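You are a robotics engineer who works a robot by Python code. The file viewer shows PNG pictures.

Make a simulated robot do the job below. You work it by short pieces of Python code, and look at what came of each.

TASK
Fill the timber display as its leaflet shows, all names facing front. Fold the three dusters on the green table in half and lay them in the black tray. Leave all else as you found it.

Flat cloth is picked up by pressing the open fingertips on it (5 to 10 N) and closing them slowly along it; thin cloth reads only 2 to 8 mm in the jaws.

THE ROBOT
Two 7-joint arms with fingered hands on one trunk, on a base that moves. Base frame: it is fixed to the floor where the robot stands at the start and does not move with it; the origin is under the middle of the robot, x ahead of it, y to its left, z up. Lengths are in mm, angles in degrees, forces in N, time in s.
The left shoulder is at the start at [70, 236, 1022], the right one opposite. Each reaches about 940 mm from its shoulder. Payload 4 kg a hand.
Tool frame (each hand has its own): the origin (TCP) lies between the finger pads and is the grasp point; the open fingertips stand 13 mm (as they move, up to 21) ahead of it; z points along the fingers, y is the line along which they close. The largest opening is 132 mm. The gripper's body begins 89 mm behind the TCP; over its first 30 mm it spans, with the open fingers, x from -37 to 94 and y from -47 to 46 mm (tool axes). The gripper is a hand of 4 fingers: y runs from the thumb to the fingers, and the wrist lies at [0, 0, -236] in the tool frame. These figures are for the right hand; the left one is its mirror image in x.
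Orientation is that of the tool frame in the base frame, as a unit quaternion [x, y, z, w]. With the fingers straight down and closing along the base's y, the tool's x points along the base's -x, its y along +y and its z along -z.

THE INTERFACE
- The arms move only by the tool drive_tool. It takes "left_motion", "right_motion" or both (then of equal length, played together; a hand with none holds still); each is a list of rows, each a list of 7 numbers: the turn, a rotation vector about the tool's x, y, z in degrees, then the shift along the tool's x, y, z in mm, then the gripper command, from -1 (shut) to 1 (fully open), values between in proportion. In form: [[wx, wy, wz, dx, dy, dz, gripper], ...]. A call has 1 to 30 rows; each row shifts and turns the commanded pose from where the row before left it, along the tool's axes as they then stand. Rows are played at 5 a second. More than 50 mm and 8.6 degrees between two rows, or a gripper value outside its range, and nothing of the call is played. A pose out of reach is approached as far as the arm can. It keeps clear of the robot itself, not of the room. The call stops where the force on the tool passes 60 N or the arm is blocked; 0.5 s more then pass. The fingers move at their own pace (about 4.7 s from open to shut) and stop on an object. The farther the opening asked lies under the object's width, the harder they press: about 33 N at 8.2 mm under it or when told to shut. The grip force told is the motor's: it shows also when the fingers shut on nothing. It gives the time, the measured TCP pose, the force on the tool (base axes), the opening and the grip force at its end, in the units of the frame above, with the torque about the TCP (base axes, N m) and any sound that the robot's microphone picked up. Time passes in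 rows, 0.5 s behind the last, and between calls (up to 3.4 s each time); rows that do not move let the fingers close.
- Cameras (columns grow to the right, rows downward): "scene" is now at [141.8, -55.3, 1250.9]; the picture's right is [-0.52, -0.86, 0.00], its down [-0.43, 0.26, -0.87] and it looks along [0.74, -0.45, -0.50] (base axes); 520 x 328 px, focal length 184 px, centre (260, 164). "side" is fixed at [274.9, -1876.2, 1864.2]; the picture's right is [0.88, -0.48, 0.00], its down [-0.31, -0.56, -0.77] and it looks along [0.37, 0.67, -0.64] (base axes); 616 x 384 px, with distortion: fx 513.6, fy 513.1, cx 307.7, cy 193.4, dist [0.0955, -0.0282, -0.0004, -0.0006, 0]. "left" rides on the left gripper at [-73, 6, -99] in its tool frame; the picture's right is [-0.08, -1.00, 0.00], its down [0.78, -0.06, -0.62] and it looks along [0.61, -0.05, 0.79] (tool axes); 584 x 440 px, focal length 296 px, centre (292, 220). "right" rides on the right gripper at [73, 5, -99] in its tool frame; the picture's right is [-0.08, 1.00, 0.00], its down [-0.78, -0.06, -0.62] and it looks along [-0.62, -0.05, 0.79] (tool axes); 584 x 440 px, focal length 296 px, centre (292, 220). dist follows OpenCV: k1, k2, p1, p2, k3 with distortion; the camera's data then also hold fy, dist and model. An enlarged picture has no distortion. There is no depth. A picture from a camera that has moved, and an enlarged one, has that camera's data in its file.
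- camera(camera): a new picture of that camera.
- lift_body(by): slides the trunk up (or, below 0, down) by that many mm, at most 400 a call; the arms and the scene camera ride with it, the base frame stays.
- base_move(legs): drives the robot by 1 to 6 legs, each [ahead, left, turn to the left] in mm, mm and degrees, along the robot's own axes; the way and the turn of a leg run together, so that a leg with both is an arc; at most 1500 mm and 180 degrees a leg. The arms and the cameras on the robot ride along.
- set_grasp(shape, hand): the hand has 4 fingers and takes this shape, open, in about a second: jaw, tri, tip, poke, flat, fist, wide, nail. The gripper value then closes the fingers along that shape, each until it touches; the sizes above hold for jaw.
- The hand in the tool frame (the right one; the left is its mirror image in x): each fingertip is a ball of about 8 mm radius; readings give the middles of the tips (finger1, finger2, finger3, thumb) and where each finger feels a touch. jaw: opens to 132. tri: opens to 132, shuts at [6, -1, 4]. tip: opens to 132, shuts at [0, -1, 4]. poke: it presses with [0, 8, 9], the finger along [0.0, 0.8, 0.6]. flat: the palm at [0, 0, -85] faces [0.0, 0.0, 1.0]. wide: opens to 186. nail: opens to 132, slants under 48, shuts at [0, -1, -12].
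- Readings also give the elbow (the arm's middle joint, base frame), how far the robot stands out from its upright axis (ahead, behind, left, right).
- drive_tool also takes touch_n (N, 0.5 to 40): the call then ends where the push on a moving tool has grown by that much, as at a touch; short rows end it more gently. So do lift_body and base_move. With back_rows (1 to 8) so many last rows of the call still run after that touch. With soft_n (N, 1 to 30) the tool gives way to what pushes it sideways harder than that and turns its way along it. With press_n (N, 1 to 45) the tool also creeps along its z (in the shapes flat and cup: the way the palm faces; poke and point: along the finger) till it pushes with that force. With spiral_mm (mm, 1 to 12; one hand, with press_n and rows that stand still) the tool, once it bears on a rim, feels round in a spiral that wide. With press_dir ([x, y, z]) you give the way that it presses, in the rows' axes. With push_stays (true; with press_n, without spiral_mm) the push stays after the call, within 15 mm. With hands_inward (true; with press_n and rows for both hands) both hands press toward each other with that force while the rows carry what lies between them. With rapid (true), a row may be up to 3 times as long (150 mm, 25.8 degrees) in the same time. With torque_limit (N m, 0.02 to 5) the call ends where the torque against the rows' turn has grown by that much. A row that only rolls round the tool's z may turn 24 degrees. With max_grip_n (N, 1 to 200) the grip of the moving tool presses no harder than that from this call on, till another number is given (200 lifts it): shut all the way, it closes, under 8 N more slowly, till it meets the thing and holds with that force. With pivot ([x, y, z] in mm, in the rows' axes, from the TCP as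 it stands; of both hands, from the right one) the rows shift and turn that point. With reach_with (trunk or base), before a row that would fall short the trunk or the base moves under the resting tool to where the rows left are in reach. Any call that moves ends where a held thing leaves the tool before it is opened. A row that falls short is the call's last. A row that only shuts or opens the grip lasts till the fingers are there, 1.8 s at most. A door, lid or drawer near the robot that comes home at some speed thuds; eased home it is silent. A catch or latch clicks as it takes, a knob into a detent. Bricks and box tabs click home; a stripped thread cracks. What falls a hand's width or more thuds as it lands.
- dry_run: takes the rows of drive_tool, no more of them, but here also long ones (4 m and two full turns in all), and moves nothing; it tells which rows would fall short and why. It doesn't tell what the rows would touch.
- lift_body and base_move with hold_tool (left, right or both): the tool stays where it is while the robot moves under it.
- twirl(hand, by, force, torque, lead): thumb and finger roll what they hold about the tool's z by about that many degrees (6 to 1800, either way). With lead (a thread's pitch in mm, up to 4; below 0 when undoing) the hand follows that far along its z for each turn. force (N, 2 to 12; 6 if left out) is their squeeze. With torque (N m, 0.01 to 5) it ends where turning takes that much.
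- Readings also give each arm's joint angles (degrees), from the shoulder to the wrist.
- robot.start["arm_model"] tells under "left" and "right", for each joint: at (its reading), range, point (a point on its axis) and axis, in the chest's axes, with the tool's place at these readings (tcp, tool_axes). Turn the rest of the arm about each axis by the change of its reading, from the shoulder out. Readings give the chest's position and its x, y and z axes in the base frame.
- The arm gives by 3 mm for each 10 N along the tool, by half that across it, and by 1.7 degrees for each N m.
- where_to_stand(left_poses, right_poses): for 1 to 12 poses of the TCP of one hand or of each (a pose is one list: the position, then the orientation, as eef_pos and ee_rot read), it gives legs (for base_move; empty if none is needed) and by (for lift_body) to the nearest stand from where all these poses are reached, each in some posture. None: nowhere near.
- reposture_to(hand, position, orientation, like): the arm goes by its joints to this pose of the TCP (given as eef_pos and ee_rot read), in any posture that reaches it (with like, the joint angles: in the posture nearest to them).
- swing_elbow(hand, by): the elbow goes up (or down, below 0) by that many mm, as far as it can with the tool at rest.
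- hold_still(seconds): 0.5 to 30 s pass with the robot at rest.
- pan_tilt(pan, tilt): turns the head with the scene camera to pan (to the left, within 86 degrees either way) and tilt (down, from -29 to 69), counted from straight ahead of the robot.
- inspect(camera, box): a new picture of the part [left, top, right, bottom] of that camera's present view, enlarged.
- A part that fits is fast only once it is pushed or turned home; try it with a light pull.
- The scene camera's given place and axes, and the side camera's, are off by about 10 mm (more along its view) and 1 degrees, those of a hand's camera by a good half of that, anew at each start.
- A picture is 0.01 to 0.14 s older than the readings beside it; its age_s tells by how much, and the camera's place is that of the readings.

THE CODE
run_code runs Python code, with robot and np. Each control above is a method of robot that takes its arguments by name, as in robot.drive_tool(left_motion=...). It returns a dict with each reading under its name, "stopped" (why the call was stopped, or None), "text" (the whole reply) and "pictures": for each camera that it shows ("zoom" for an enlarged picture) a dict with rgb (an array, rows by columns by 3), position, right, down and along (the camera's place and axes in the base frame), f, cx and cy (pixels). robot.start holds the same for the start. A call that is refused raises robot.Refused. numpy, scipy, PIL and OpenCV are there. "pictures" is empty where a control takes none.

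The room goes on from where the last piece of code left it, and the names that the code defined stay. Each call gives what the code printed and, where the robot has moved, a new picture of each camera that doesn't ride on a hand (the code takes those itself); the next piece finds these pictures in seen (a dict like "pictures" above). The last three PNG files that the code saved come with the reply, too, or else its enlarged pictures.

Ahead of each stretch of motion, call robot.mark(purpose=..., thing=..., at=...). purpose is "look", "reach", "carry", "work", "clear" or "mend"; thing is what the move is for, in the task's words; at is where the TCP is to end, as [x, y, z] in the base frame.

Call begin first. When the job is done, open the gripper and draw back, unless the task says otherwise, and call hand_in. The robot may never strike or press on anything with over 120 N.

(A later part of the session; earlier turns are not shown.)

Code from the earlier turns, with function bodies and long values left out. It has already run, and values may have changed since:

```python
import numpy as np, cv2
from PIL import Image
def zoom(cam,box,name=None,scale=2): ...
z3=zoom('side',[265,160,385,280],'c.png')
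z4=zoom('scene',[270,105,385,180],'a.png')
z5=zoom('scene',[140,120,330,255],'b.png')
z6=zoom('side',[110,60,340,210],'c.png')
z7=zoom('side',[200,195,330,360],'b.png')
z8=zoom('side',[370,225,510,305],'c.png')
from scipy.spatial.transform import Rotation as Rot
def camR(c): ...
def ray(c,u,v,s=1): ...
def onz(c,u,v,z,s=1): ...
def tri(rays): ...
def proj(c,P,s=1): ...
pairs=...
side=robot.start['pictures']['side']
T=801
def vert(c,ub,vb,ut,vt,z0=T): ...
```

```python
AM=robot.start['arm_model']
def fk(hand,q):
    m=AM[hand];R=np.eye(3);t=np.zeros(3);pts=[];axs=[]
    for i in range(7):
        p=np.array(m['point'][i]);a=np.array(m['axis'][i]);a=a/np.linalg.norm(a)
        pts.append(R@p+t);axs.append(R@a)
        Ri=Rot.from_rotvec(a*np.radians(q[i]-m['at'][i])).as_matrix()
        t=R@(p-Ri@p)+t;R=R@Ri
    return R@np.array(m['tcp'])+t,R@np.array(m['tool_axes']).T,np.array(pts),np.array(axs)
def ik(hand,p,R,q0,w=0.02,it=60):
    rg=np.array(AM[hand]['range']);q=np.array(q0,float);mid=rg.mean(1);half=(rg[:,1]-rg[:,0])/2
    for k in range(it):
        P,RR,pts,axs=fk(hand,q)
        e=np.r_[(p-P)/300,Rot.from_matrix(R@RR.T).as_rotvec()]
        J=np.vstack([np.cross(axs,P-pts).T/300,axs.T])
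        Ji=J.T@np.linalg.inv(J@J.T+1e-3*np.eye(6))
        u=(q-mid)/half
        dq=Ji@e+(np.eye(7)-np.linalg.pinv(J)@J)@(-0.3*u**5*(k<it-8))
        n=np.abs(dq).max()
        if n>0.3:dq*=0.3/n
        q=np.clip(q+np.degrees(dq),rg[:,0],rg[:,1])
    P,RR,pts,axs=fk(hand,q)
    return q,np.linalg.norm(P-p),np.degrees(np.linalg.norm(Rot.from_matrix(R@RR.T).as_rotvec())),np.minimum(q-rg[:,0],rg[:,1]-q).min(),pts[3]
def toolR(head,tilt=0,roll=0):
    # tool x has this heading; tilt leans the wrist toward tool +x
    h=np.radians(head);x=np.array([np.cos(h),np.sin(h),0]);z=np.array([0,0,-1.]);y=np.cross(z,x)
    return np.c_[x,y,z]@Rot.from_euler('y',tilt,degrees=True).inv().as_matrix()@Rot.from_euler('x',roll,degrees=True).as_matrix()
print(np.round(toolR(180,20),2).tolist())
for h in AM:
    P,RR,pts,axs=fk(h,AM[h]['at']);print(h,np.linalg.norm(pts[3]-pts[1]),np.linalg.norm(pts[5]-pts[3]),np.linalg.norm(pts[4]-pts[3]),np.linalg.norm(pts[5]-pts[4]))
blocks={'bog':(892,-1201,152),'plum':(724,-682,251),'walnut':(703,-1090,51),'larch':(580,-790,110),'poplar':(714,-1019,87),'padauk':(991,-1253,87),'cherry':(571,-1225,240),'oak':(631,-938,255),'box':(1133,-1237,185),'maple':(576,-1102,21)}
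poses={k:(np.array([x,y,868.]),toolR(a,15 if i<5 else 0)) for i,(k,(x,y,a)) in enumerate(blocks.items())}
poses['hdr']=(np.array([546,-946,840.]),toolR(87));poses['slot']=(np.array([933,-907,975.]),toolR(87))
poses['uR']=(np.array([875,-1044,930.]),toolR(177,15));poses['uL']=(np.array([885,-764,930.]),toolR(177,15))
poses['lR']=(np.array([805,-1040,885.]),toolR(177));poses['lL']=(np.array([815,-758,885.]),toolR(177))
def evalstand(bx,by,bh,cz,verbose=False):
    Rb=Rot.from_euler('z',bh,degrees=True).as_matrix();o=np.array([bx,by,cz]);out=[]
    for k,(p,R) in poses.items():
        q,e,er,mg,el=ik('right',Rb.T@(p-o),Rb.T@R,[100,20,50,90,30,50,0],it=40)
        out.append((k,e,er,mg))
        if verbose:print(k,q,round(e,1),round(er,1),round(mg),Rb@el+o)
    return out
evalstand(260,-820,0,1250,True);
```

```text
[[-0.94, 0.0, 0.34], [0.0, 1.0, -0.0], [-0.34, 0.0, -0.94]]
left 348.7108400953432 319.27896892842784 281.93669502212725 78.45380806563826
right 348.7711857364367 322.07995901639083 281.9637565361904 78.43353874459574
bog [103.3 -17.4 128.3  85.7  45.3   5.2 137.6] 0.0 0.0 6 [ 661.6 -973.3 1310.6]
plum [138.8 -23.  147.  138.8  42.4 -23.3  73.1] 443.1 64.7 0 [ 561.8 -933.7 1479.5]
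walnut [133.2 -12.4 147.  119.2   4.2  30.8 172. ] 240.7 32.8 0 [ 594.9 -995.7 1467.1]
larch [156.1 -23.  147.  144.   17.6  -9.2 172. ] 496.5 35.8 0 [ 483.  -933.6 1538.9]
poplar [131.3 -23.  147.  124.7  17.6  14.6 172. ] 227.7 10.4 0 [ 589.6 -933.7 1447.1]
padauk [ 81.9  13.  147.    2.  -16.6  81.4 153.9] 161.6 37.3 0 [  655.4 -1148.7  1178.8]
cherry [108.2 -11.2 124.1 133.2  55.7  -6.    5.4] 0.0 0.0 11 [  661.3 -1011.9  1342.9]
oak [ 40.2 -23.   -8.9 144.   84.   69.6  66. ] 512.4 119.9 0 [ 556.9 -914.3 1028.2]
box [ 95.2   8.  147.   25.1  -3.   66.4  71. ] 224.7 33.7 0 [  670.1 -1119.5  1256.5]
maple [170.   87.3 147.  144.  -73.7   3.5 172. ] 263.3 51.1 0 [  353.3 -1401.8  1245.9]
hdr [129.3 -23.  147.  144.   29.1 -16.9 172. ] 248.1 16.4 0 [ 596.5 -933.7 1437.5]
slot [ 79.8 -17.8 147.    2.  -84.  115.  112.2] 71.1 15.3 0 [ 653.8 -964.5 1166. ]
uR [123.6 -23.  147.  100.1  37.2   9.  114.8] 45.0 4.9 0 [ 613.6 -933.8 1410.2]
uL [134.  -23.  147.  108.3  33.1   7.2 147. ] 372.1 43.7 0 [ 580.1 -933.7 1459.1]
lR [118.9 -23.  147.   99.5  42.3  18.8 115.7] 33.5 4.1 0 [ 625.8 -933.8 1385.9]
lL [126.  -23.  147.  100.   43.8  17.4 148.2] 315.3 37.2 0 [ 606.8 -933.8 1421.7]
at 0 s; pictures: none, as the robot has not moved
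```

```python
import time
def rotm(a,t):
    c,s=np.cos(t),np.sin(t);K=np.array([[0,-a[2],a[1]],[a[2],0,-a[0]],[-a[1],a[0],0]])
    return np.eye(3)+s[:,None,None]*K+(1-c)[:,None,None]*(K@K)
def fkb(hand,Q):
    m=AM[hand];N=len(Q);R=np.tile(np.eye(3),(N,1,1));t=np.zeros((N,3));pts=[];axs=[]
    for i in range(7):
        p=np.array(m['point'][i]);a=np.array(m['axis'][i]);a=a/np.linalg.norm(a)
        pts.append(R@p+t);axs.append(R@a)
        Ri=rotm(a,np.radians(Q[:,i]-m['at'][i]))
        t=np.einsum('nij,nj->ni',R,p-Ri@p)+t;R=R@Ri
    return R@np.array(m['tcp'])+t,R@np.array(m['tool_axes']).T,np.stack(pts,1),np.stack(axs,1)
def ikb(hand,p,R,Q,it=40):
    rg=np.array(AM[hand]['range']);Q=Q.copy()
    for k in range(it):
        P,RR,pts,axs=fkb(hand,Q)
        e=np.c_[(p-P)/300,Rot.from_matrix(R@RR.transpose(0,2,1)).as_rotvec()]
        J=np.concatenate([np.cross(axs,P[:,None]-pts)/300,axs],2).transpose(0,2,1)
        dq=np.einsum('nji,nj->ni',J,np.linalg.solve(J@J.transpose(0,2,1)+2e-3*np.eye(6),e[...,None])[...,0])
        lock=((Q<=rg[:,0]+1e-6)&(dq<0))|((Q>=rg[:,1]-1e-6)&(dq>0))
        J=J*(~lock)[:,None,:]
        dq=np.einsum('nji,nj->ni',J,np.linalg.solve(J@J.transpose(0,2,1)+2e-3*np.eye(6),e[...,None])[...,0])
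        n=np.abs(dq).max(1,keepdims=True);dq*=np.minimum(1,0.4/np.maximum(n,1e-9))
        Q=np.clip(Q+np.degrees(dq),rg[:,0],rg[:,1])
    P,RR,pts,axs=fkb(hand,Q)
    ok=(np.linalg.norm(p-P,axis=1)<1)&(np.linalg.norm(Rot.from_matrix(R@RR.transpose(0,2,1)).as_rotvec(),axis=1)<0.01)
    return Q,ok,np.minimum(Q-rg[:,0],rg[:,1]-Q).min(1),pts[:,3]
rng=np.random.default_rng(0)
def seeds(hand,N=60):
    rg=np.array(AM[hand]['range']);return rg[:,0]+(rg[:,1]-rg[:,0])*(0.1+0.8*rng.random((N,7)))
def evalstand(bx,by,bh,cz,verbose=False,N=60,hand='right',ps=None):
    Rb=Rot.from_euler('z',bh,degrees=True).as_matrix();o=np.array([bx,by,cz]);out={}
    for k,(p,R) in (ps or poses).items():
        Q,ok,mg,el=ikb(hand,Rb.T@(p-o),Rb.T@R,seeds(hand,N))
        if not ok.any(): out[k]=-1;verbose and print(k,'none');continue
        i=np.argmax(np.where(ok,mg,-1));out[k]=round(mg[i])
        if verbose:print(k,ok.sum(),Q[i],round(mg[i]),Rb@el[i]+o)
    return out
t0=time.time();evalstand(260,-820,0,1250,True);print(time.time()-t0)
evalstand(330,-820,0,1200,True)
```

```text
bog 41 [  95.3   47.  -114.1   81.9  -63.8   -6.9   63.2] 20 [  585.4 -1288.6  1263. ]
plum 29 [  92.5    0.4 -107.7   92.1  -58.1   -3.3   20.4] 23 [  675.2 -1026.6  1257.1]
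walnut 4 [ 101.7   37.1 -121.9  107.   -78.2    6.3 -164.3] 6 [  617.9 -1242.1  1295.1]
larch 4 [ 100.6  -13.7 -112.8  111.2  -77.3    4.2 -167.7] 4 [ 654.6 -943.5 1300.5]
poplar none
padauk 14 [ 69.3  15.4   5.9  15.5   2.2 -85.7 -15.6] 14 [  651.2 -1149.6  1162.6]
cherry 40 [-22.5 105.9  -4.2 133.  -59.9  -6.7 -16.2] 11 [  391.9 -1388.5  1325.6]
oak 15 [ 104.4   26.6 -121.9  127.8  -62.    -4.5   21.5] 16 [  643.9 -1185.6  1316.2]
box none
maple 12 [  90.6   67.1 -108.3  140.2  -78.2  -13.2 -129.3] 4 [  490.1 -1362.5  1243.6]
hdr 4 [  83.9   30.7 -108.1  138.6  -79.5  -19.2 -160. ] 4 [  638.8 -1205.8  1208.8]
slot 5 [ 100.3    0.4 -112.9   40.9  -82.9   24.1  132.9] 1 [  671.6 -1027.7  1302. ]
uR 25 [ 108.8   35.6 -122.2   96.6  -60.5   -0.5   63. ] 23 [  614.8 -1234.5  1331.9]
uL 32 [ 103.2   -5.5 -116.7   69.3  -65.1    7.4   79.7] 18 [ 664.6 -992.8 1316.3]
lR 15 [ 105.1   34.1 -123.5   96.1  -64.    10.    63.6] 20 [  623.7 -1227.   1314.1]
lL 10 [  96.6   -5.6 -112.9   67.1  -70.5   15.2   77. ] 13 [ 669.5 -991.1 1278.9]
0.3727090358734131
bog 43 [ 111.7   54.9 -126.3  102.7  -65.3   -6.2   73.4] 19 [  609.1 -1323.5  1266. ]
plum 18 [ 102.4   -0.5 -107.5  107.7  -57.4   -2.3   36.9] 23 [  738.5 -1021.2  1266.7]
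walnut 5 [ -56.1  146.3   38.9  127.1  -63.    13.4 -150.5] 1 [  659.8 -1230.1  1348.8]
larch 3 [ 103.6  -16.7 -102.5  122.2  -82.4    9.4 -153.4] 2 [ 713.7 -924.6 1271.3]
poplar 2 [ 123.4   18.1 -136.7  129.4  -59.1    8.7 -168.8] 3 [  690.8 -1141.1  1368.3]
padauk 25 [ 101.    31.  -132.5   45.7  -68.8   32.1  110.2] 14 [  705.4 -1213.3  1240.1]
cherry none
oak 14 [  95.    30.7 -100.1  143.1  -81.9   -3.3   36.8] 1 [  711.2 -1204.7  1223.9]
box none
maple none
hdr none
slot 5 [ 116.3   11.2 -120.8   77.1  -71.1   30.8  156.9] 13 [  714.4 -1095.2  1340.6]
uR 27 [ 117.1   42.5 -120.4  114.   -66.9   -0.7   71.9] 17 [  648.8 -1268.5  1312.6]
uL 14 [ 113.7   -1.9 -115.2   89.4  -65.3    9.1   94.1] 19 [  719.7 -1014.1  1328.5]
lR 22 [ 111.2   42.3 -119.2  114.3  -70.4    8.4   72.5] 14 [  659.5 -1267.4  1287.3]
lL 14 [ 112.7   -3.7 -120.    91.2  -57.9   22.1   98.1] 19 [  721.6 -1004.6  1320.1]
at 0 s; pictures: none, as the robot has not moved
```

```python
def ikmulti(hand,Ps,Rs,Q,it=25):
    rg=np.array(AM[hand]['range']);Q=Q.copy()
    for k in range(it):
        P,RR,pts,axs=fkb(hand,Q)
        e=np.c_[(Ps-P)/300,Rot.from_matrix(Rs@RR.transpose(0,2,1)).as_rotvec()]
        J=np.concatenate([np.cross(axs,P[:,None]-pts)/300,axs],2).transpose(0,2,1)
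        dq=np.einsum('nji,nj->ni',J,np.linalg.solve(J@J.transpose(0,2,1)+2e-3*np.eye(6),e[...,None])[...,0])
        lock=((Q<=rg[:,0]+1e-6)&(dq<0))|((Q>=rg[:,1]-1e-6)&(dq>0))
        J=J*(~lock)[:,None,:]
        dq=np.einsum('nji,nj->ni',J,np.linalg.solve(J@J.transpose(0,2,1)+2e-3*np.eye(6),e[...,None])[...,0])
        n=np.abs(dq).max(1,keepdims=True);dq*=np.minimum(1,0.4/np.maximum(n,1e-9))
        Q=np.clip(Q+np.degrees(dq),rg[:,0],rg[:,1])
    P,RR,pts,axs=fkb(hand,Q)
    ok=(np.linalg.norm(Ps-P,axis=1)<1)&(np.linalg.norm(Rot.from_matrix(Rs@RR.transpose(0,2,1)).as_rotvec(),axis=1)<0.01)
    return Q,ok,np.minimum(Q-rg[:,0],rg[:,1]-Q).min(1),pts[:,3]
def famseeds(N,fam=-1):
    lo=np.array([40,-10,-140,40,-70,-50,-100]);hi=np.array([130,80,-70,130,-20,50,160])
    Q=lo+(hi-lo)*rng.random((N,7))
    if fam>0: Q[:,2]*=-1;Q[:,4]*=-1
    return Q
def evalfast(bx,by,bh,cz,ps,hand='right',N=16,fam=-1,verbose=False):
    Rb=Rot.from_euler('z',bh,degrees=True).as_matrix();o=np.array([bx,by,cz])
    Ps=np.repeat([Rb.T@(p-o) for p,R in ps.values()],N,0);Rs=np.repeat([Rb.T@R for p,R in ps.values()],N,0)
    Q,ok,mg,el=ikmulti(hand,Ps,Rs,famseeds(len(Ps),fam))
    ok&=(Q[:,2]*fam>20)&(Q[:,0]>0)
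    M=np.where(ok,mg,-1).reshape(-1,N)
    if verbose:
        for j,k in enumerate(ps):
            i=j*N+M[j].argmax();print(k,Q[i],round(M[j].max()),Rb@el[i]+o)
    return M.max(1)
poses['hdr']=(np.array([546,-946,840.]),toolR(267));poses['slot']=(np.array([933,-907,975.]),toolR(267))
keys=list(poses);print(keys)
t0=time.time();res=[]
for bx in (170,240,310):
  for by in (-450,-550,-650,-750,-850,-950):
    for bh in (0,-20,-40):
      for cz in (1200,1320,1440):
        res.append(((bx,by,bh,cz),evalfast(bx,by,bh,cz,poses,N=10)))
print(time.time()-t0)
res.sort(key=lambda r:-np.minimum(r[1],15).sum())
for r in res[:15]:print(r[0],r[1].round().astype(int))
```

```text
['bog', 'plum', 'walnut', 'larch', 'poplar', 'padauk', 'cherry', 'oak', 'box', 'maple', 'hdr', 'slot', 'uR', 'uL', 'lR', 'lL']
4.523802280426025
(310, -550, 0, 1440) [21 39 19 11 28 -1 43 35 -1  7 30 19 39 33 32 28]
(310, -450, 0, 1440) [-1 29 22 24 29 -1 36 37 -1 16 40 21 38 33 29 30]
(310, -650, 0, 1440) [42 36 12 14 24 -1 47 30 -1 -1 25 21 36 29 29 26]
(240, -650, 0, 1440) [13 36 13  6 21 -1 39 31 -1  0 33 14 36 28 30 24]
(310, -550, 0, 1320) [34 25 12 -1 16 -1 32 19 -1  7 12 17 28 26 20 17]
(310, -550, -20, 1440) [-1 36 22 16 23 -1 34 27 -1 18 33 -1 36 29 28 21]
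(240, -550, 0, 1320) [ 8 33 15  5 13 -1 21 22 -1  4 21 12 29 24 20 24]
(240, -550, 0, 1440) [-1 37 20 18 28 -1 39 34 -1  9 38  5 38 33 29 27]
(240, -750, 0, 1440) [36 32  6  3 13 -1 38 28 -1  9 29 11 33 24 26 20]
(240, -750, 0, 1320) [26 29  0  2 10 -1 20 20 -1 18 14 17 28 21 22 23]
(310, -850, 0, 1440) [37 20 12 -1  4 -1 27 20 -1 14 24 22 32 16 26 12]
(310, -750, 0, 1440) [38 34  1  4 12 -1 36 27 -1  9 26 22 34 26 28 25]
(310, -450, -20, 1320) [-1 31 12 15 15 -1 20 16 -1 19 24 -1 28 25 19 20]
(240, -450, 0, 1440) [-1 40 25 26 28 -1 25 35 -1 22 44 -1 28 35 11 26]
(310, -450, 0, 1320) [-1 25  5  4 18 -1 25 21 -1 21 24 15 27 25 18 22]
at 0 s; pictures: none, as the robot has not moved
```

```python
L0=robot.start['pictures']['left'];R0=robot.start['pictures']['right'];S0=robot.start['pictures']['scene']
za=zoom('side',[0,200,130,350],'a.png')
zb=zoom('left',[130,80,400,440],'b.png')
zc=zoom('right',[0,130,440,440],'c.png')
print('legs',onz(R0,708-584,143,0),onz(R0,1037-584,126,0),onz(R0,752-584,260,0),onz(R0,1112-584,124,0),onz(side,169,243,0))
```

```text
legs [  520.1 -1230.5     0. ] [556.9  71.8   0. ] [ 1182.2 -1277.1     0. ] [572.6 359.4   0. ] [558.5  87.9   0. ]
at 0 s; pictures: a.png, b.png, c.png
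```

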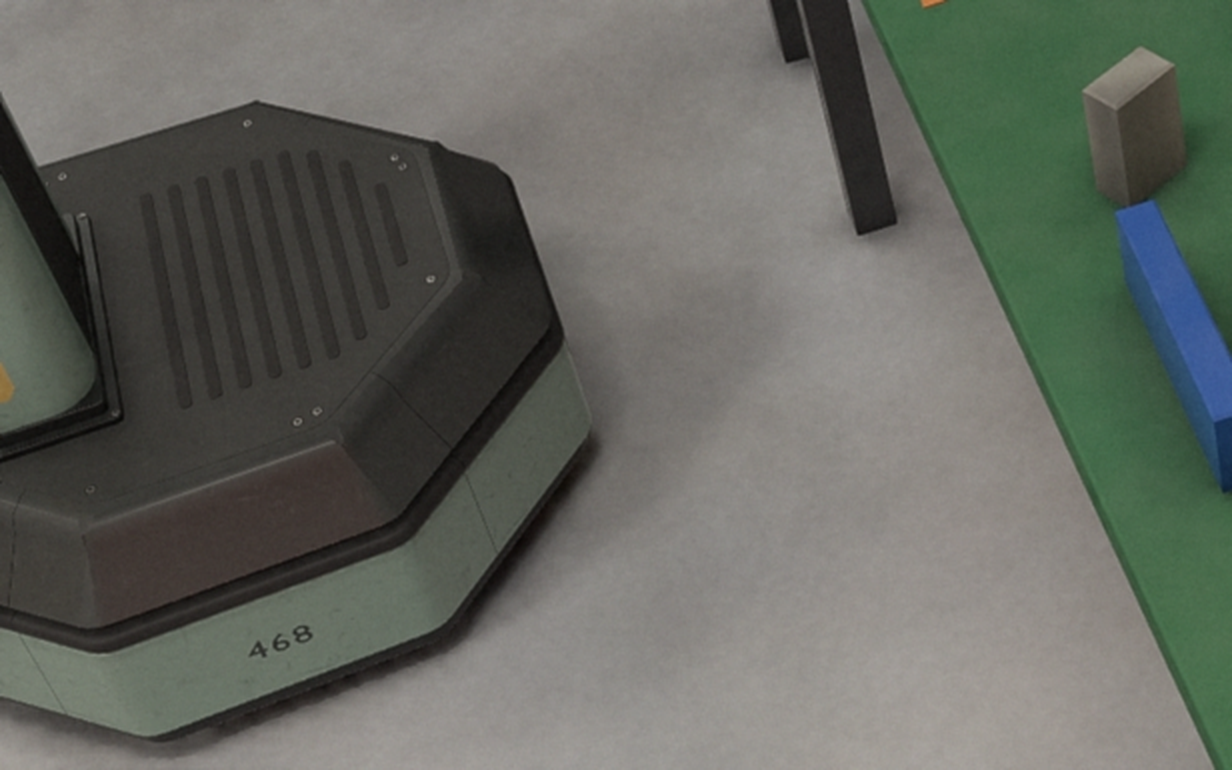

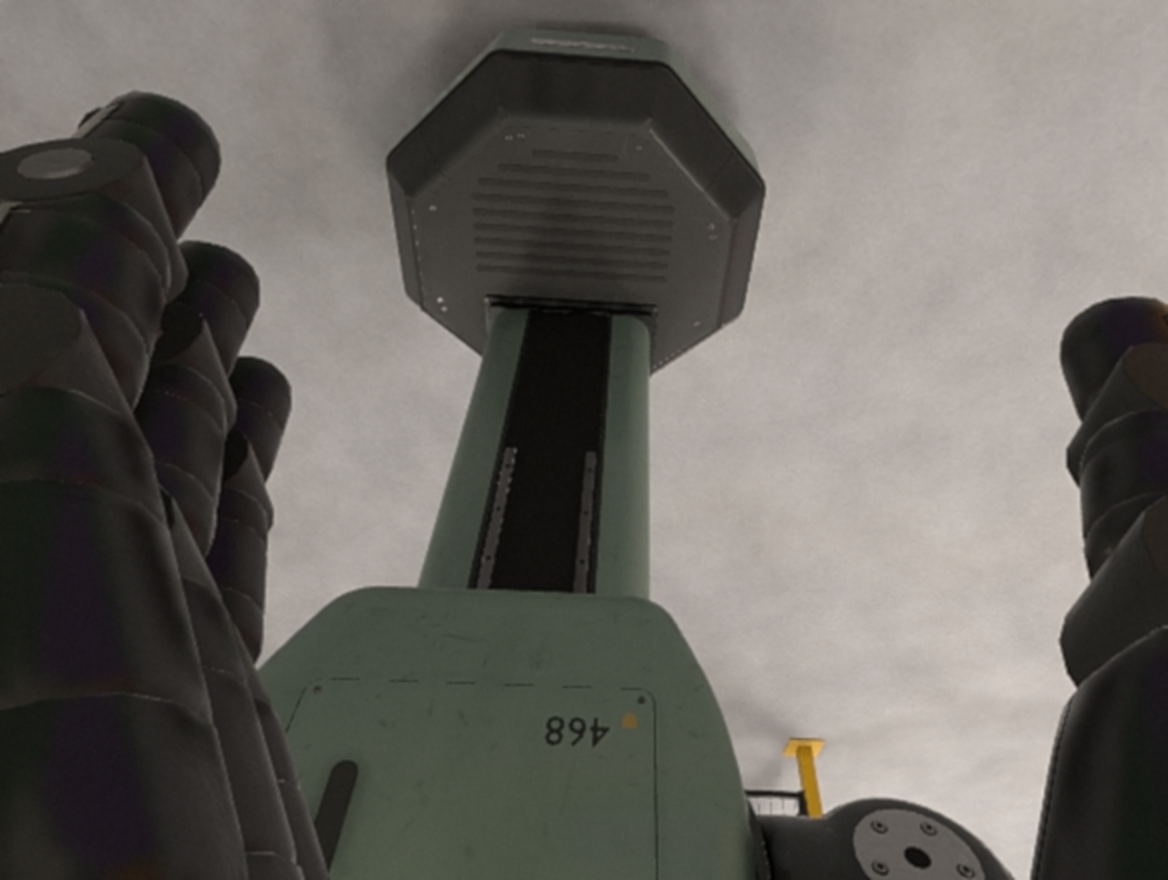

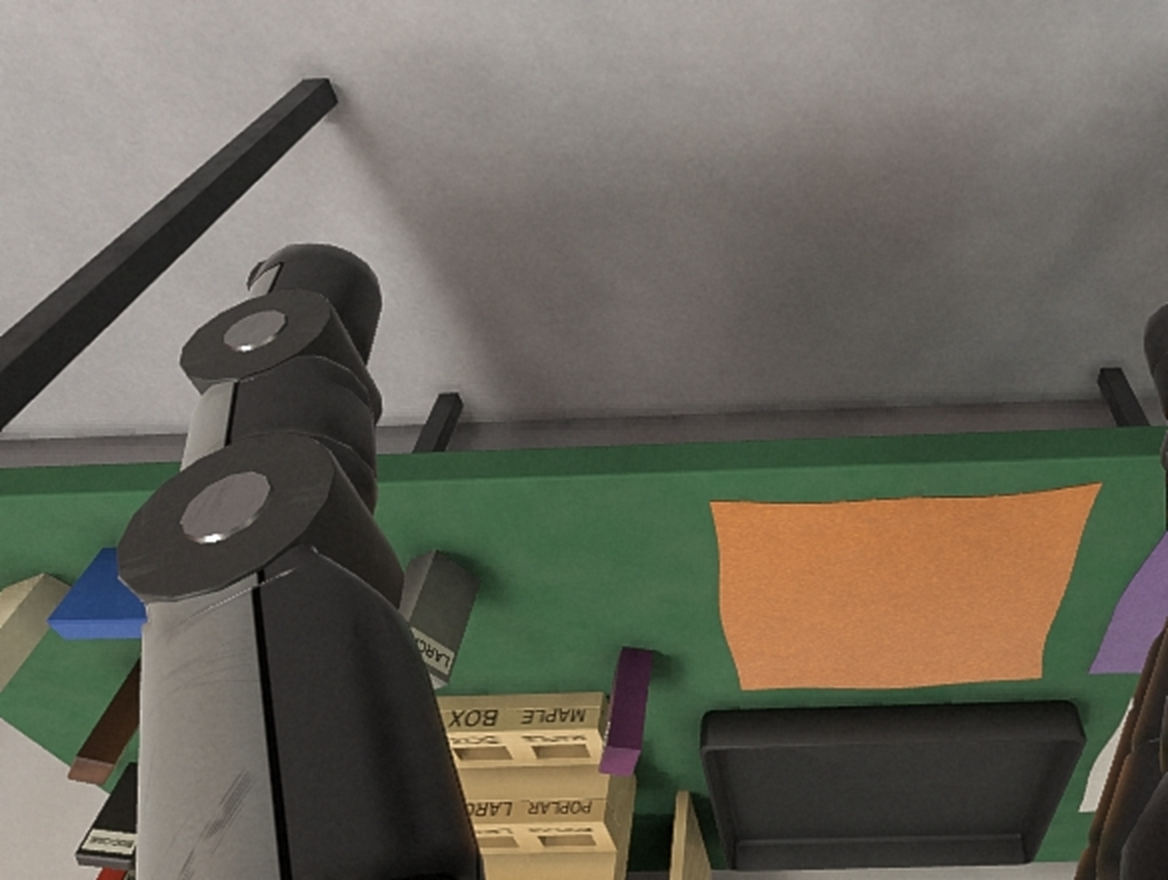

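```python
print(tri([ray(za,120,420,2),ray(zb,655,305,2)]),tri([ray(za,85,213,2),ray(zb,487,297,2)]))
t0=time.time();res=[]
for bx in (260,310,360,410,460):
  for by in (-400,-475,-550,-625,-700,-775,-850):
    for bh in (10,0,-15,-30):
      for cz in (1300,1370,1440):
        res.append(((bx,by,bh,cz),evalfast(bx,by,bh,cz,poses,N=12)))
print(time.time()-t0);print(keys)
res.sort(key=lambda r:-np.minimum(r[1],20).sum())
for r in res[:10]:print(r[0],r[1].round().astype(int))
def best(ks,n=6):
    idx=[keys.index(k) for k in ks];print(ks)
    for r in sorted(res,key=lambda r:-r[1][idx].min())[:n]:print('  ',r[0],r[1][idx].round().astype(int))
best(['hdr','slot','bog','plum','walnut','larch','poplar','uR','uL'])
best(['padauk','box','lR','lL'])
best(['padauk','box','cherry','oak','lR','lL'])
best(['maple','lL'])
```

```text
(array([ -59.9, -121.7,  270.7]), [0.4, 0.4]) (array([-57.1, 119.9, 283.5]), [0.1, 0.1])
13.159541845321655
['bog', 'plum', 'walnut', 'larch', 'poplar', 'padauk', 'cherry', 'oak', 'box', 'maple', 'hdr', 'slot', 'uR', 'uL', 'lR', 'lL']
(460, -550, -30, 1440) [32 35 22 19 22 -1 28 29 -1 23 29 23 36 29 29 25]
(460, -475, -15, 1440) [32 29 23 15 31 -1 39 31 -1 25 23 18 40 32 31 28]
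(410, -475, 0, 1440) [35 26 25 16 36 -1 44 31 -1 17 31 22 39 34 34 27]
(460, -475, 0, 1440) [49 21 35 13 38 -1 41 27 -1 18 30 23 47 28 35 28]
(460, -550, 0, 1440) [51 21 26 14 31 -1 45 20 -1 15 22 22 40 26 35 28]
(360, -475, 10, 1440) [25 28 33 16 41 -1 24 33 -1 12 33 23 48 36 38 31]
(460, -625, 0, 1440) [48 26 16 16 26  9 43 16 -1 12 18 22 33 22 34 24]
(410, -475, -15, 1370) [29 25 20  7 21 -1 30 27 -1 21 23 18 31 28 26 23]
(410, -475, 10, 1440) [41 22 33 13 40 -1 17 29 -1 11 27 24 53 29 42 33]
(410, -550, -15, 1440) [41 35 23  2 26 -1 41 30 -1 18 27 22 37 28 30 27]
['hdr', 'slot', 'bog', 'plum', 'walnut', 'larch', 'poplar', 'uR', 'uL']
   (460, -550, -30, 1440) [29 23 32 35 22 19 22 36 29]
   (360, -475, 10, 1440) [33 23 25 28 33 16 41 48 36]
   (460, -625, 0, 1440) [18 22 48 26 16 16 26 33 22]
   (410, -475, 0, 1440) [31 22 35 26 25 16 36 39 34]
   (460, -400, 10, 1440) [28 23 18 21 39 16 46 37 25]
   (460, -475, -15, 1440) [23 18 32 29 23 15 31 40 32]
['padauk', 'box', 'lR', 'lL']
   (460, -850, 10, 1440) [28 16 25 24]
   (460, -775, 10, 1370) [26 20 15 24]
   (460, -850, 10, 1370) [26 26 14 23]
   (410, -850, 10, 1300) [19 13 13 13]
   (460, -850, 0, 1300) [22 18 12 15]
   (460, -850, 0, 1370) [26  9 20 16]
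['padauk', 'box', 'cherry', 'oak', 'lR', 'lL']
   (460, -850, 10, 1440) [28 16 14 18 25 24]
   (460, -850, 10, 1370) [26 26  6  6 14 23]
   (460, -850, 0, 1370) [26  9  5 10 20 16]
   (460, -775, 10, 1370) [26 20 14  1 15 24]
   (460, -550, -30, 1440) [-1 -1 28 29 29 25]
   (460, -475, -15, 1440) [-1 -1 39 31 31 28]
['maple', 'lL']
   (410, -400, -15, 1440) [31 29]
   (310, -400, 0, 1440) [28 29]
   (360, -400, -15, 1440) [33 28]
   (460, -400, -15, 1440) [35 28]
   (410, -400, -30, 1440) [33 28]
   (460, -400, -30, 1440) [33 27]
at 0 s; pictures: none, as the robot has not moved
```

```python
from scipy.interpolate import CubicSpline, PchipInterpolator
from scipy.spatial.transform import Slerp
ST=dict(robot.start);LOG=[]
def upd(r):
    for k,v in r.items():
        if k not in('pictures',): ST[k]=v
    LOG.append({k:v for k,v in r.items() if k!='pictures'})
    return r
def pose(h):
    return np.array(ST[h+'_eef_pos'],float),Rot.from_quat(ST[h+'_ee_rot']).as_matrix()
def brief(h='right'):
    p,R=pose(h)
    print(h,'t',ST['time_s'],'stop:',ST['stopped'],'| p',p,'head %.1f'%(np.degrees(np.arctan2(-R[0,1],R[1,1]))+180),'z',np.round(R[:,2],3).tolist(),'F',ST[h+'_ft_force'],'w',ST[h+'_grip_width'],'gf',ST[h+'_gripper_force'],'q',ST[h+'_joint angles'])
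robot.mark(purpose='reach',thing='blue header of the timber display',at=[546,-946,840])
r=upd(robot.lift_body(by=400));print(r['stopped'])
r=upd(robot.base_move(legs=[[392,-493,0]]));print(r['text'])
r=upd(robot.pan_tilt(pan=-50,tilt=56));print(r['stopped'])
```

```text
None
time_s: 9.5
left_eef_pos: [863.3, -556.8, 1437.1]
left_ee_rot: [-0.005, 1.0, 0.002, -0.004]
left_ft_force: [0.0, -0.1, 0.0]
left_moment: [0.0, 0.0, 0.0]
left_grip_width: 131.7
left_gripper_force: 0.0
left_shape: jaw
left_fingertips: [[-23.6, 74.4, 4.8], [0.2, 74.4, 5.2], [23.4, 73.9, 5.0], [0.3, -75.5, 4.4]]
left_joint angles: [151.1, -10.1, -123.0, 73.4, -68.5, 70.1, -101.4]
left_elbow: [628.9, -337.1, 1708.9]
right_eef_pos: [552.6, -1013.1, 1433.6]
right_ee_rot: [-0.002, 1.0, 0.003, -0.004]
right_ft_force: [-0.1, -0.2, 0.4]
right_moment: [0.04, -0.03, 0.0]
right_grip_width: 131.9
right_gripper_force: 0.0
right_shape: jaw
right_fingertips: [[23.0, 74.1, 5.1], [0.5, 73.9, 4.9], [-22.6, 74.8, 4.5], [-0.3, -74.5, 3.7]]
right_joint angles: [151.0, -8.4, 70.5, 119.8, 65.6, 63.3, 41.9]
right_elbow: [613.0, -700.2, 1732.1]
trunk travel left (down, up): [-901.0, 39.0]
robot x, y, heading: [375.2, -488.5, 0.4]
stands out: [580.0, 290.0, 300.0, 620.0]
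chest position: [386.4, -490.7, 1421.9]
chest axes: [[1.0, 0.007, -0.0032], [-0.007, 1.0, 0.0026], [0.0032, -0.0026, 1.0]]
head pan, tilt: [-31.1, 29.6]
None
at 11 s; pictures: scene, side
```

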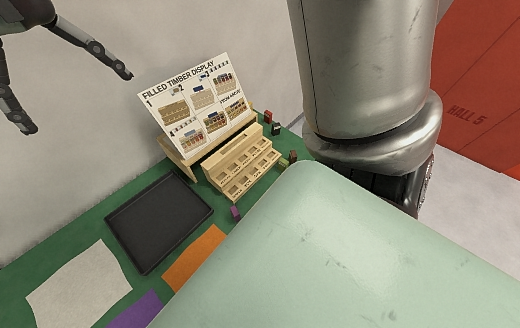

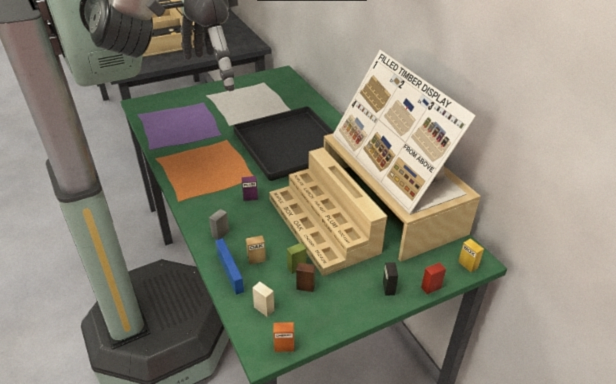

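```python
def snap(cam,name=None,scale=2):
    z=robot.camera(camera=cam)['pictures'][cam]
    if name:
        im=Image.fromarray(z['rgb']);im.resize((im.width*scale,im.height*scale),Image.LANCZOS).save(name)
    return z
R1=snap('right','a.png');L1=snap('left','b.png');S1=snap('scene')
s1=zoom('scene',[180,100,310,230],'c.png')
print(S1['position'],R1['position'],L1['position'])
```

```text
[ 487.4 -549.7 1608.4] [  479.3 -1006.3  1533.7] [ 936.6 -549.8 1534.8]
at 11 s; pictures: a.png, b.png, c.png
```

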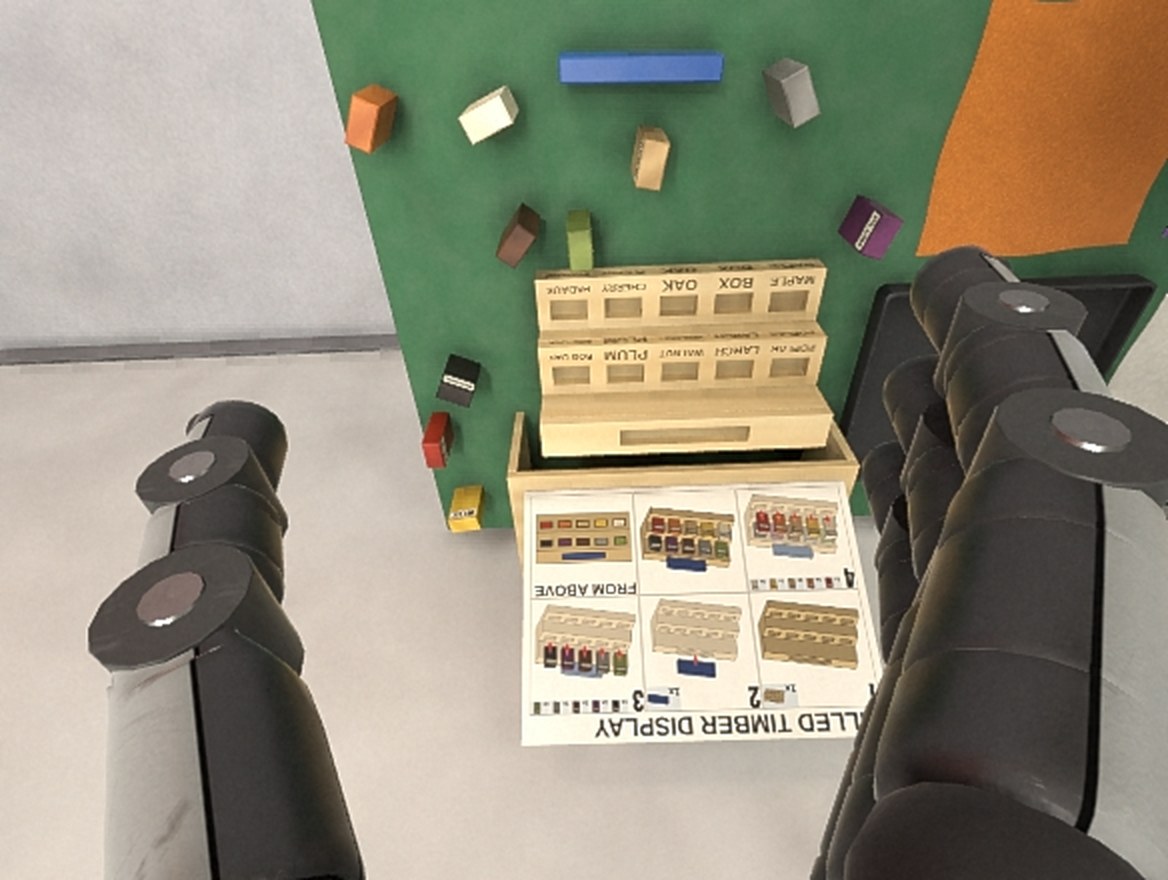

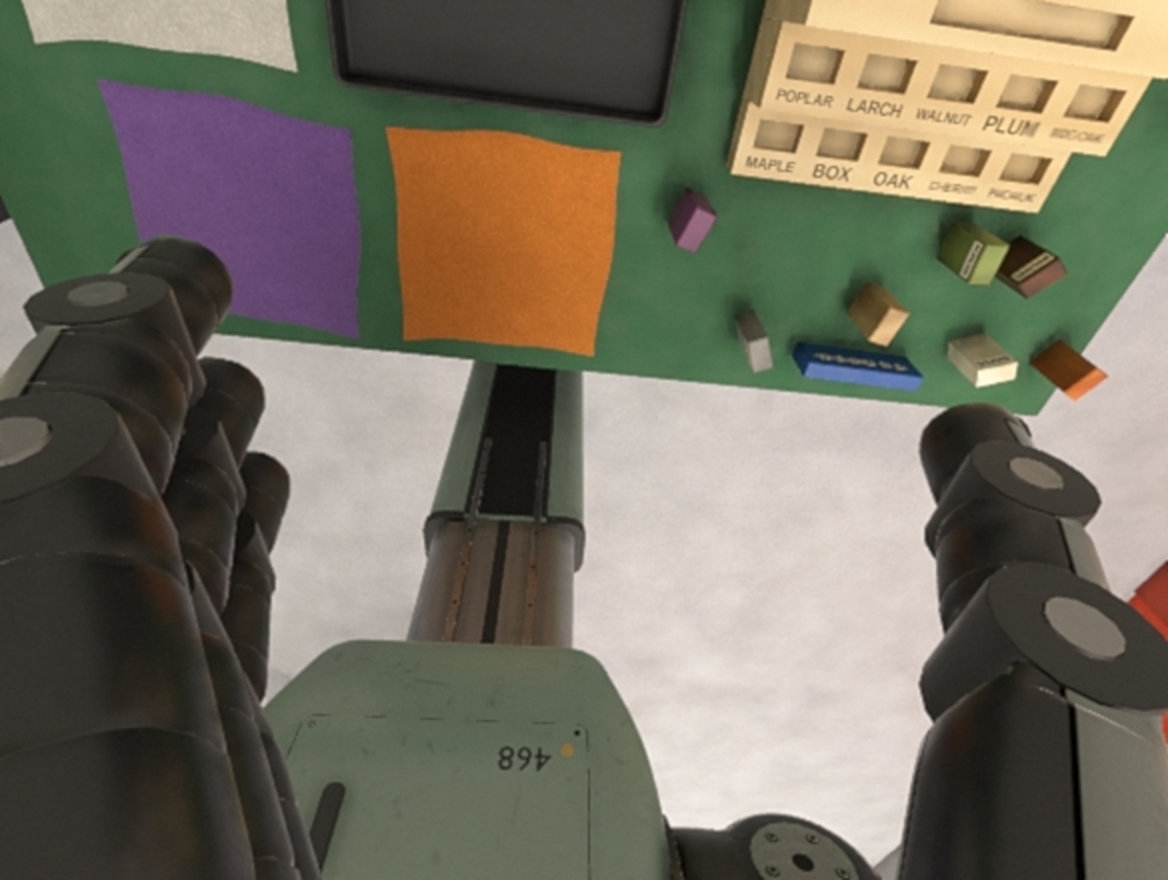

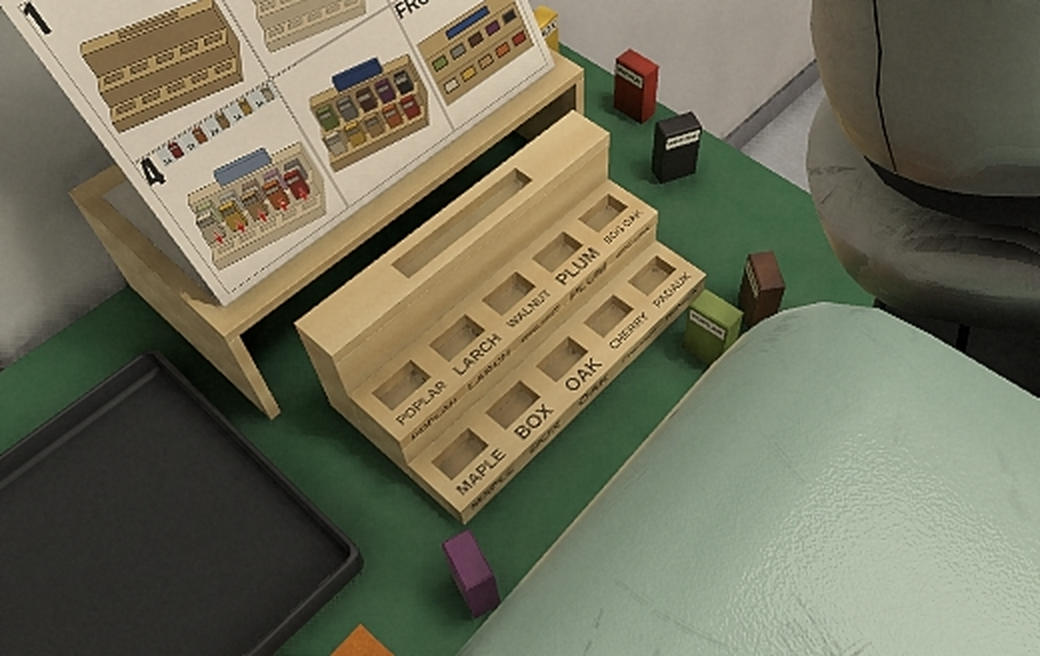

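```python
l1=zoom('left',[390,150,490,215],'a.png')
l2=zoom('left',[455,100,565,205],'b.png')
l3=zoom('left',[355,0,584,115],'c.png')
```

```text
at 11 s; pictures: a.png, b.png, c.png
```

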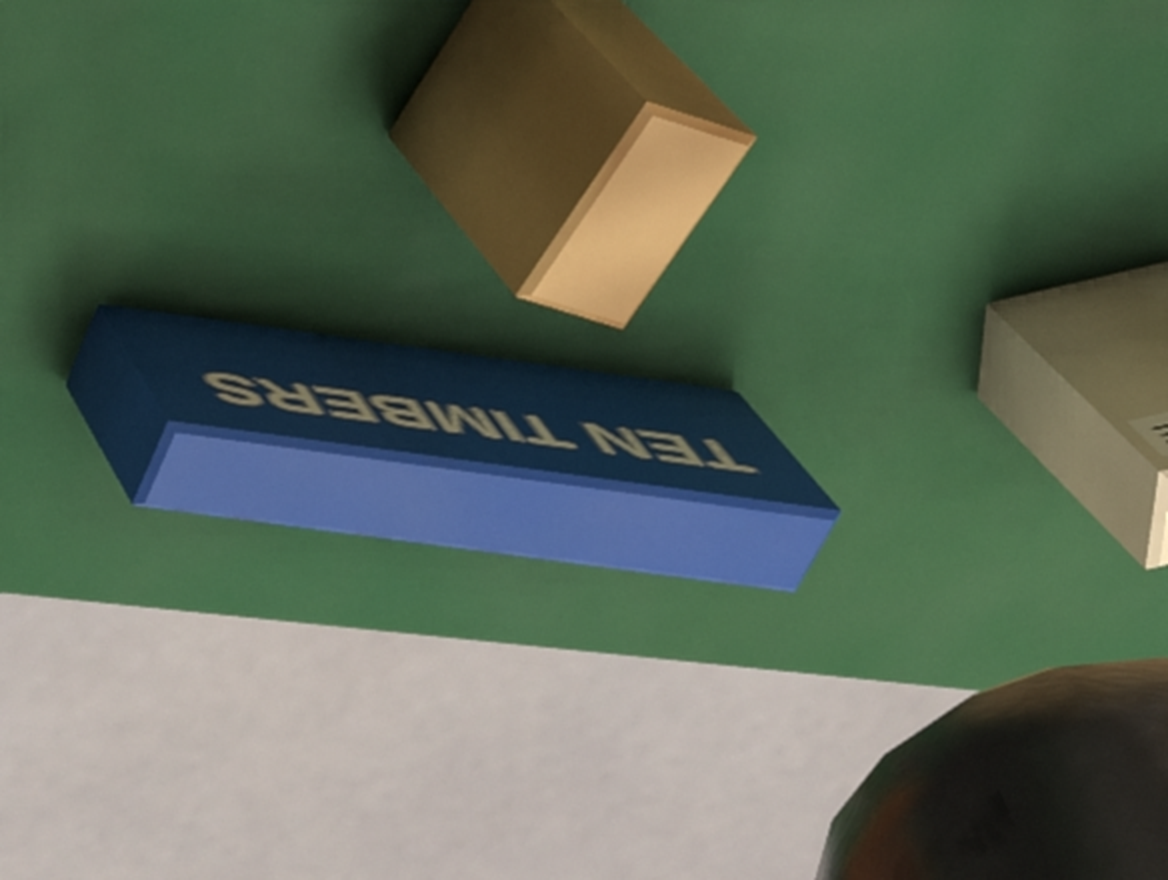

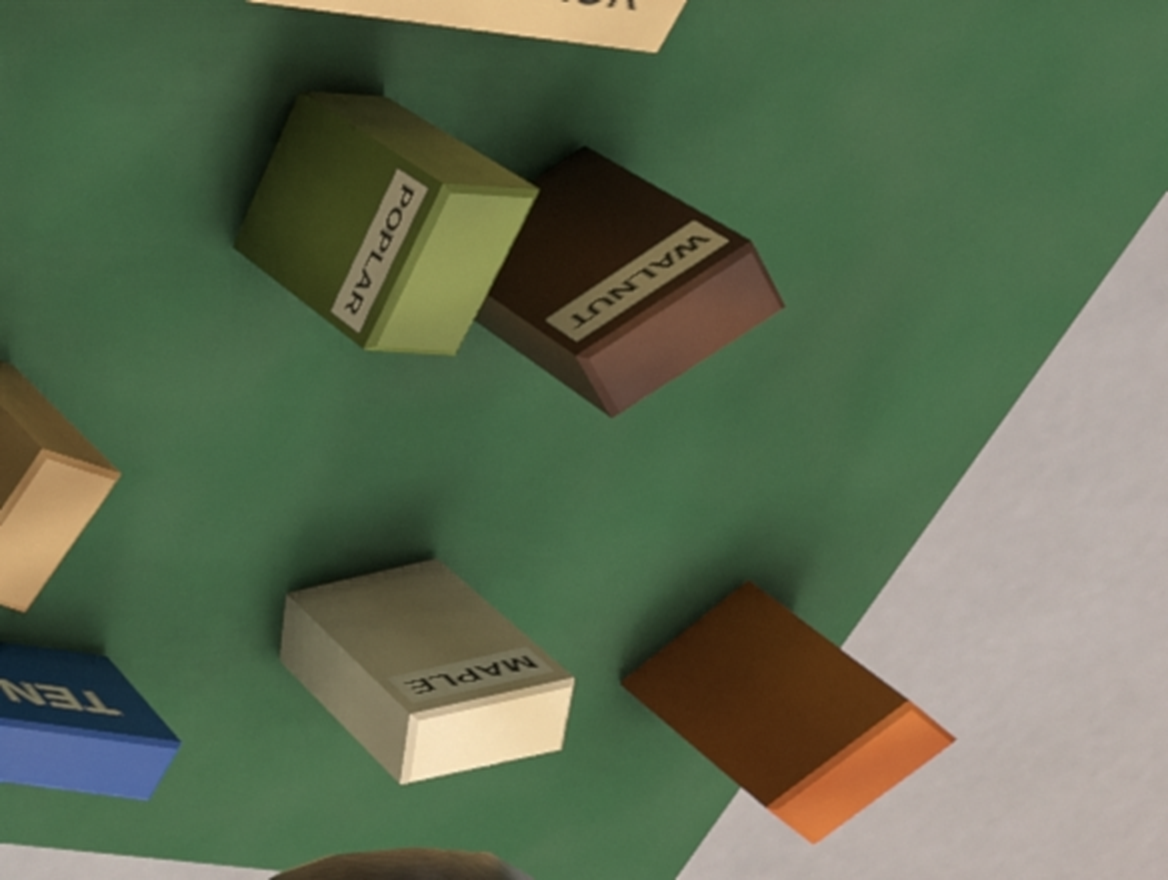

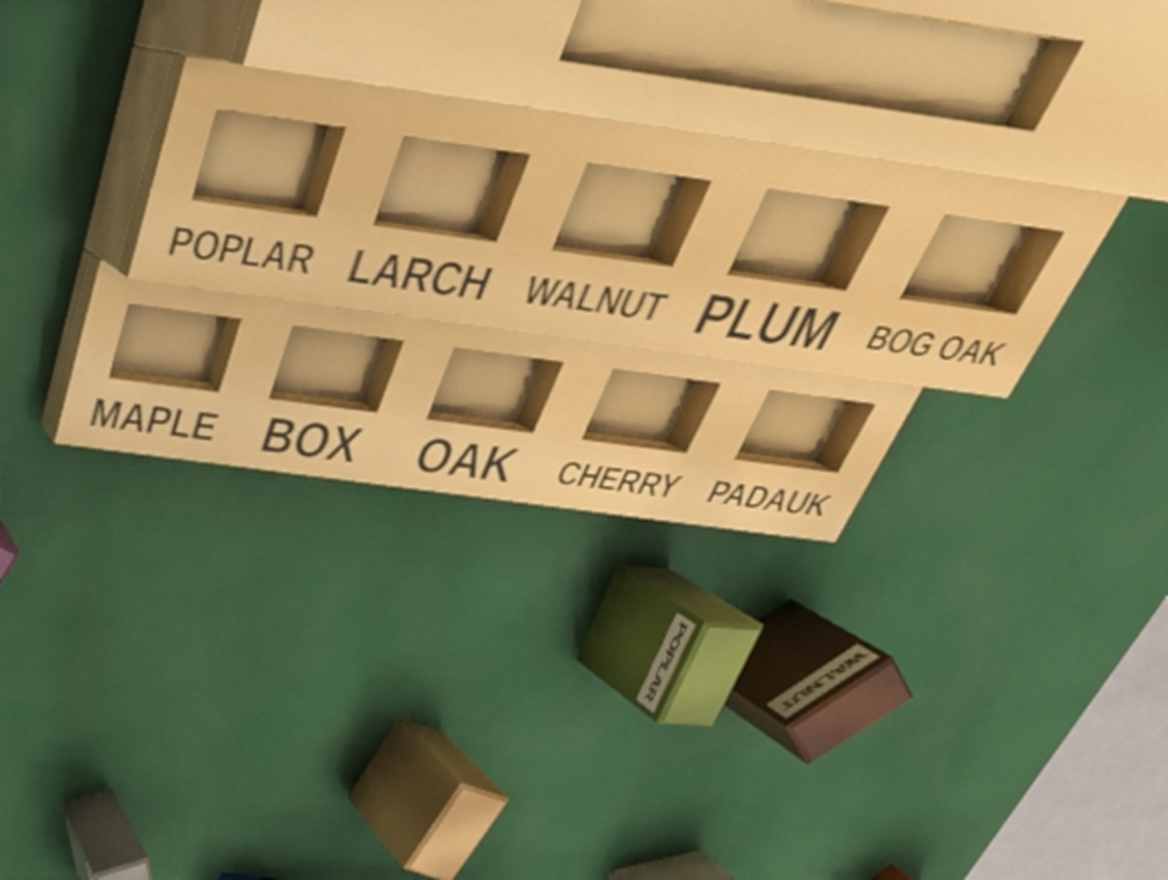

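```python
r1=zoom('right',[260,120,430,240],'a.png')
r2=zoom('right',[165,15,305,140],'b.png')
r3=zoom('right',[270,15,460,140],'c.png')
r4=zoom('right',[195,170,300,275])
```

```text
at 11 s; pictures: a.png, b.png, c.png
```

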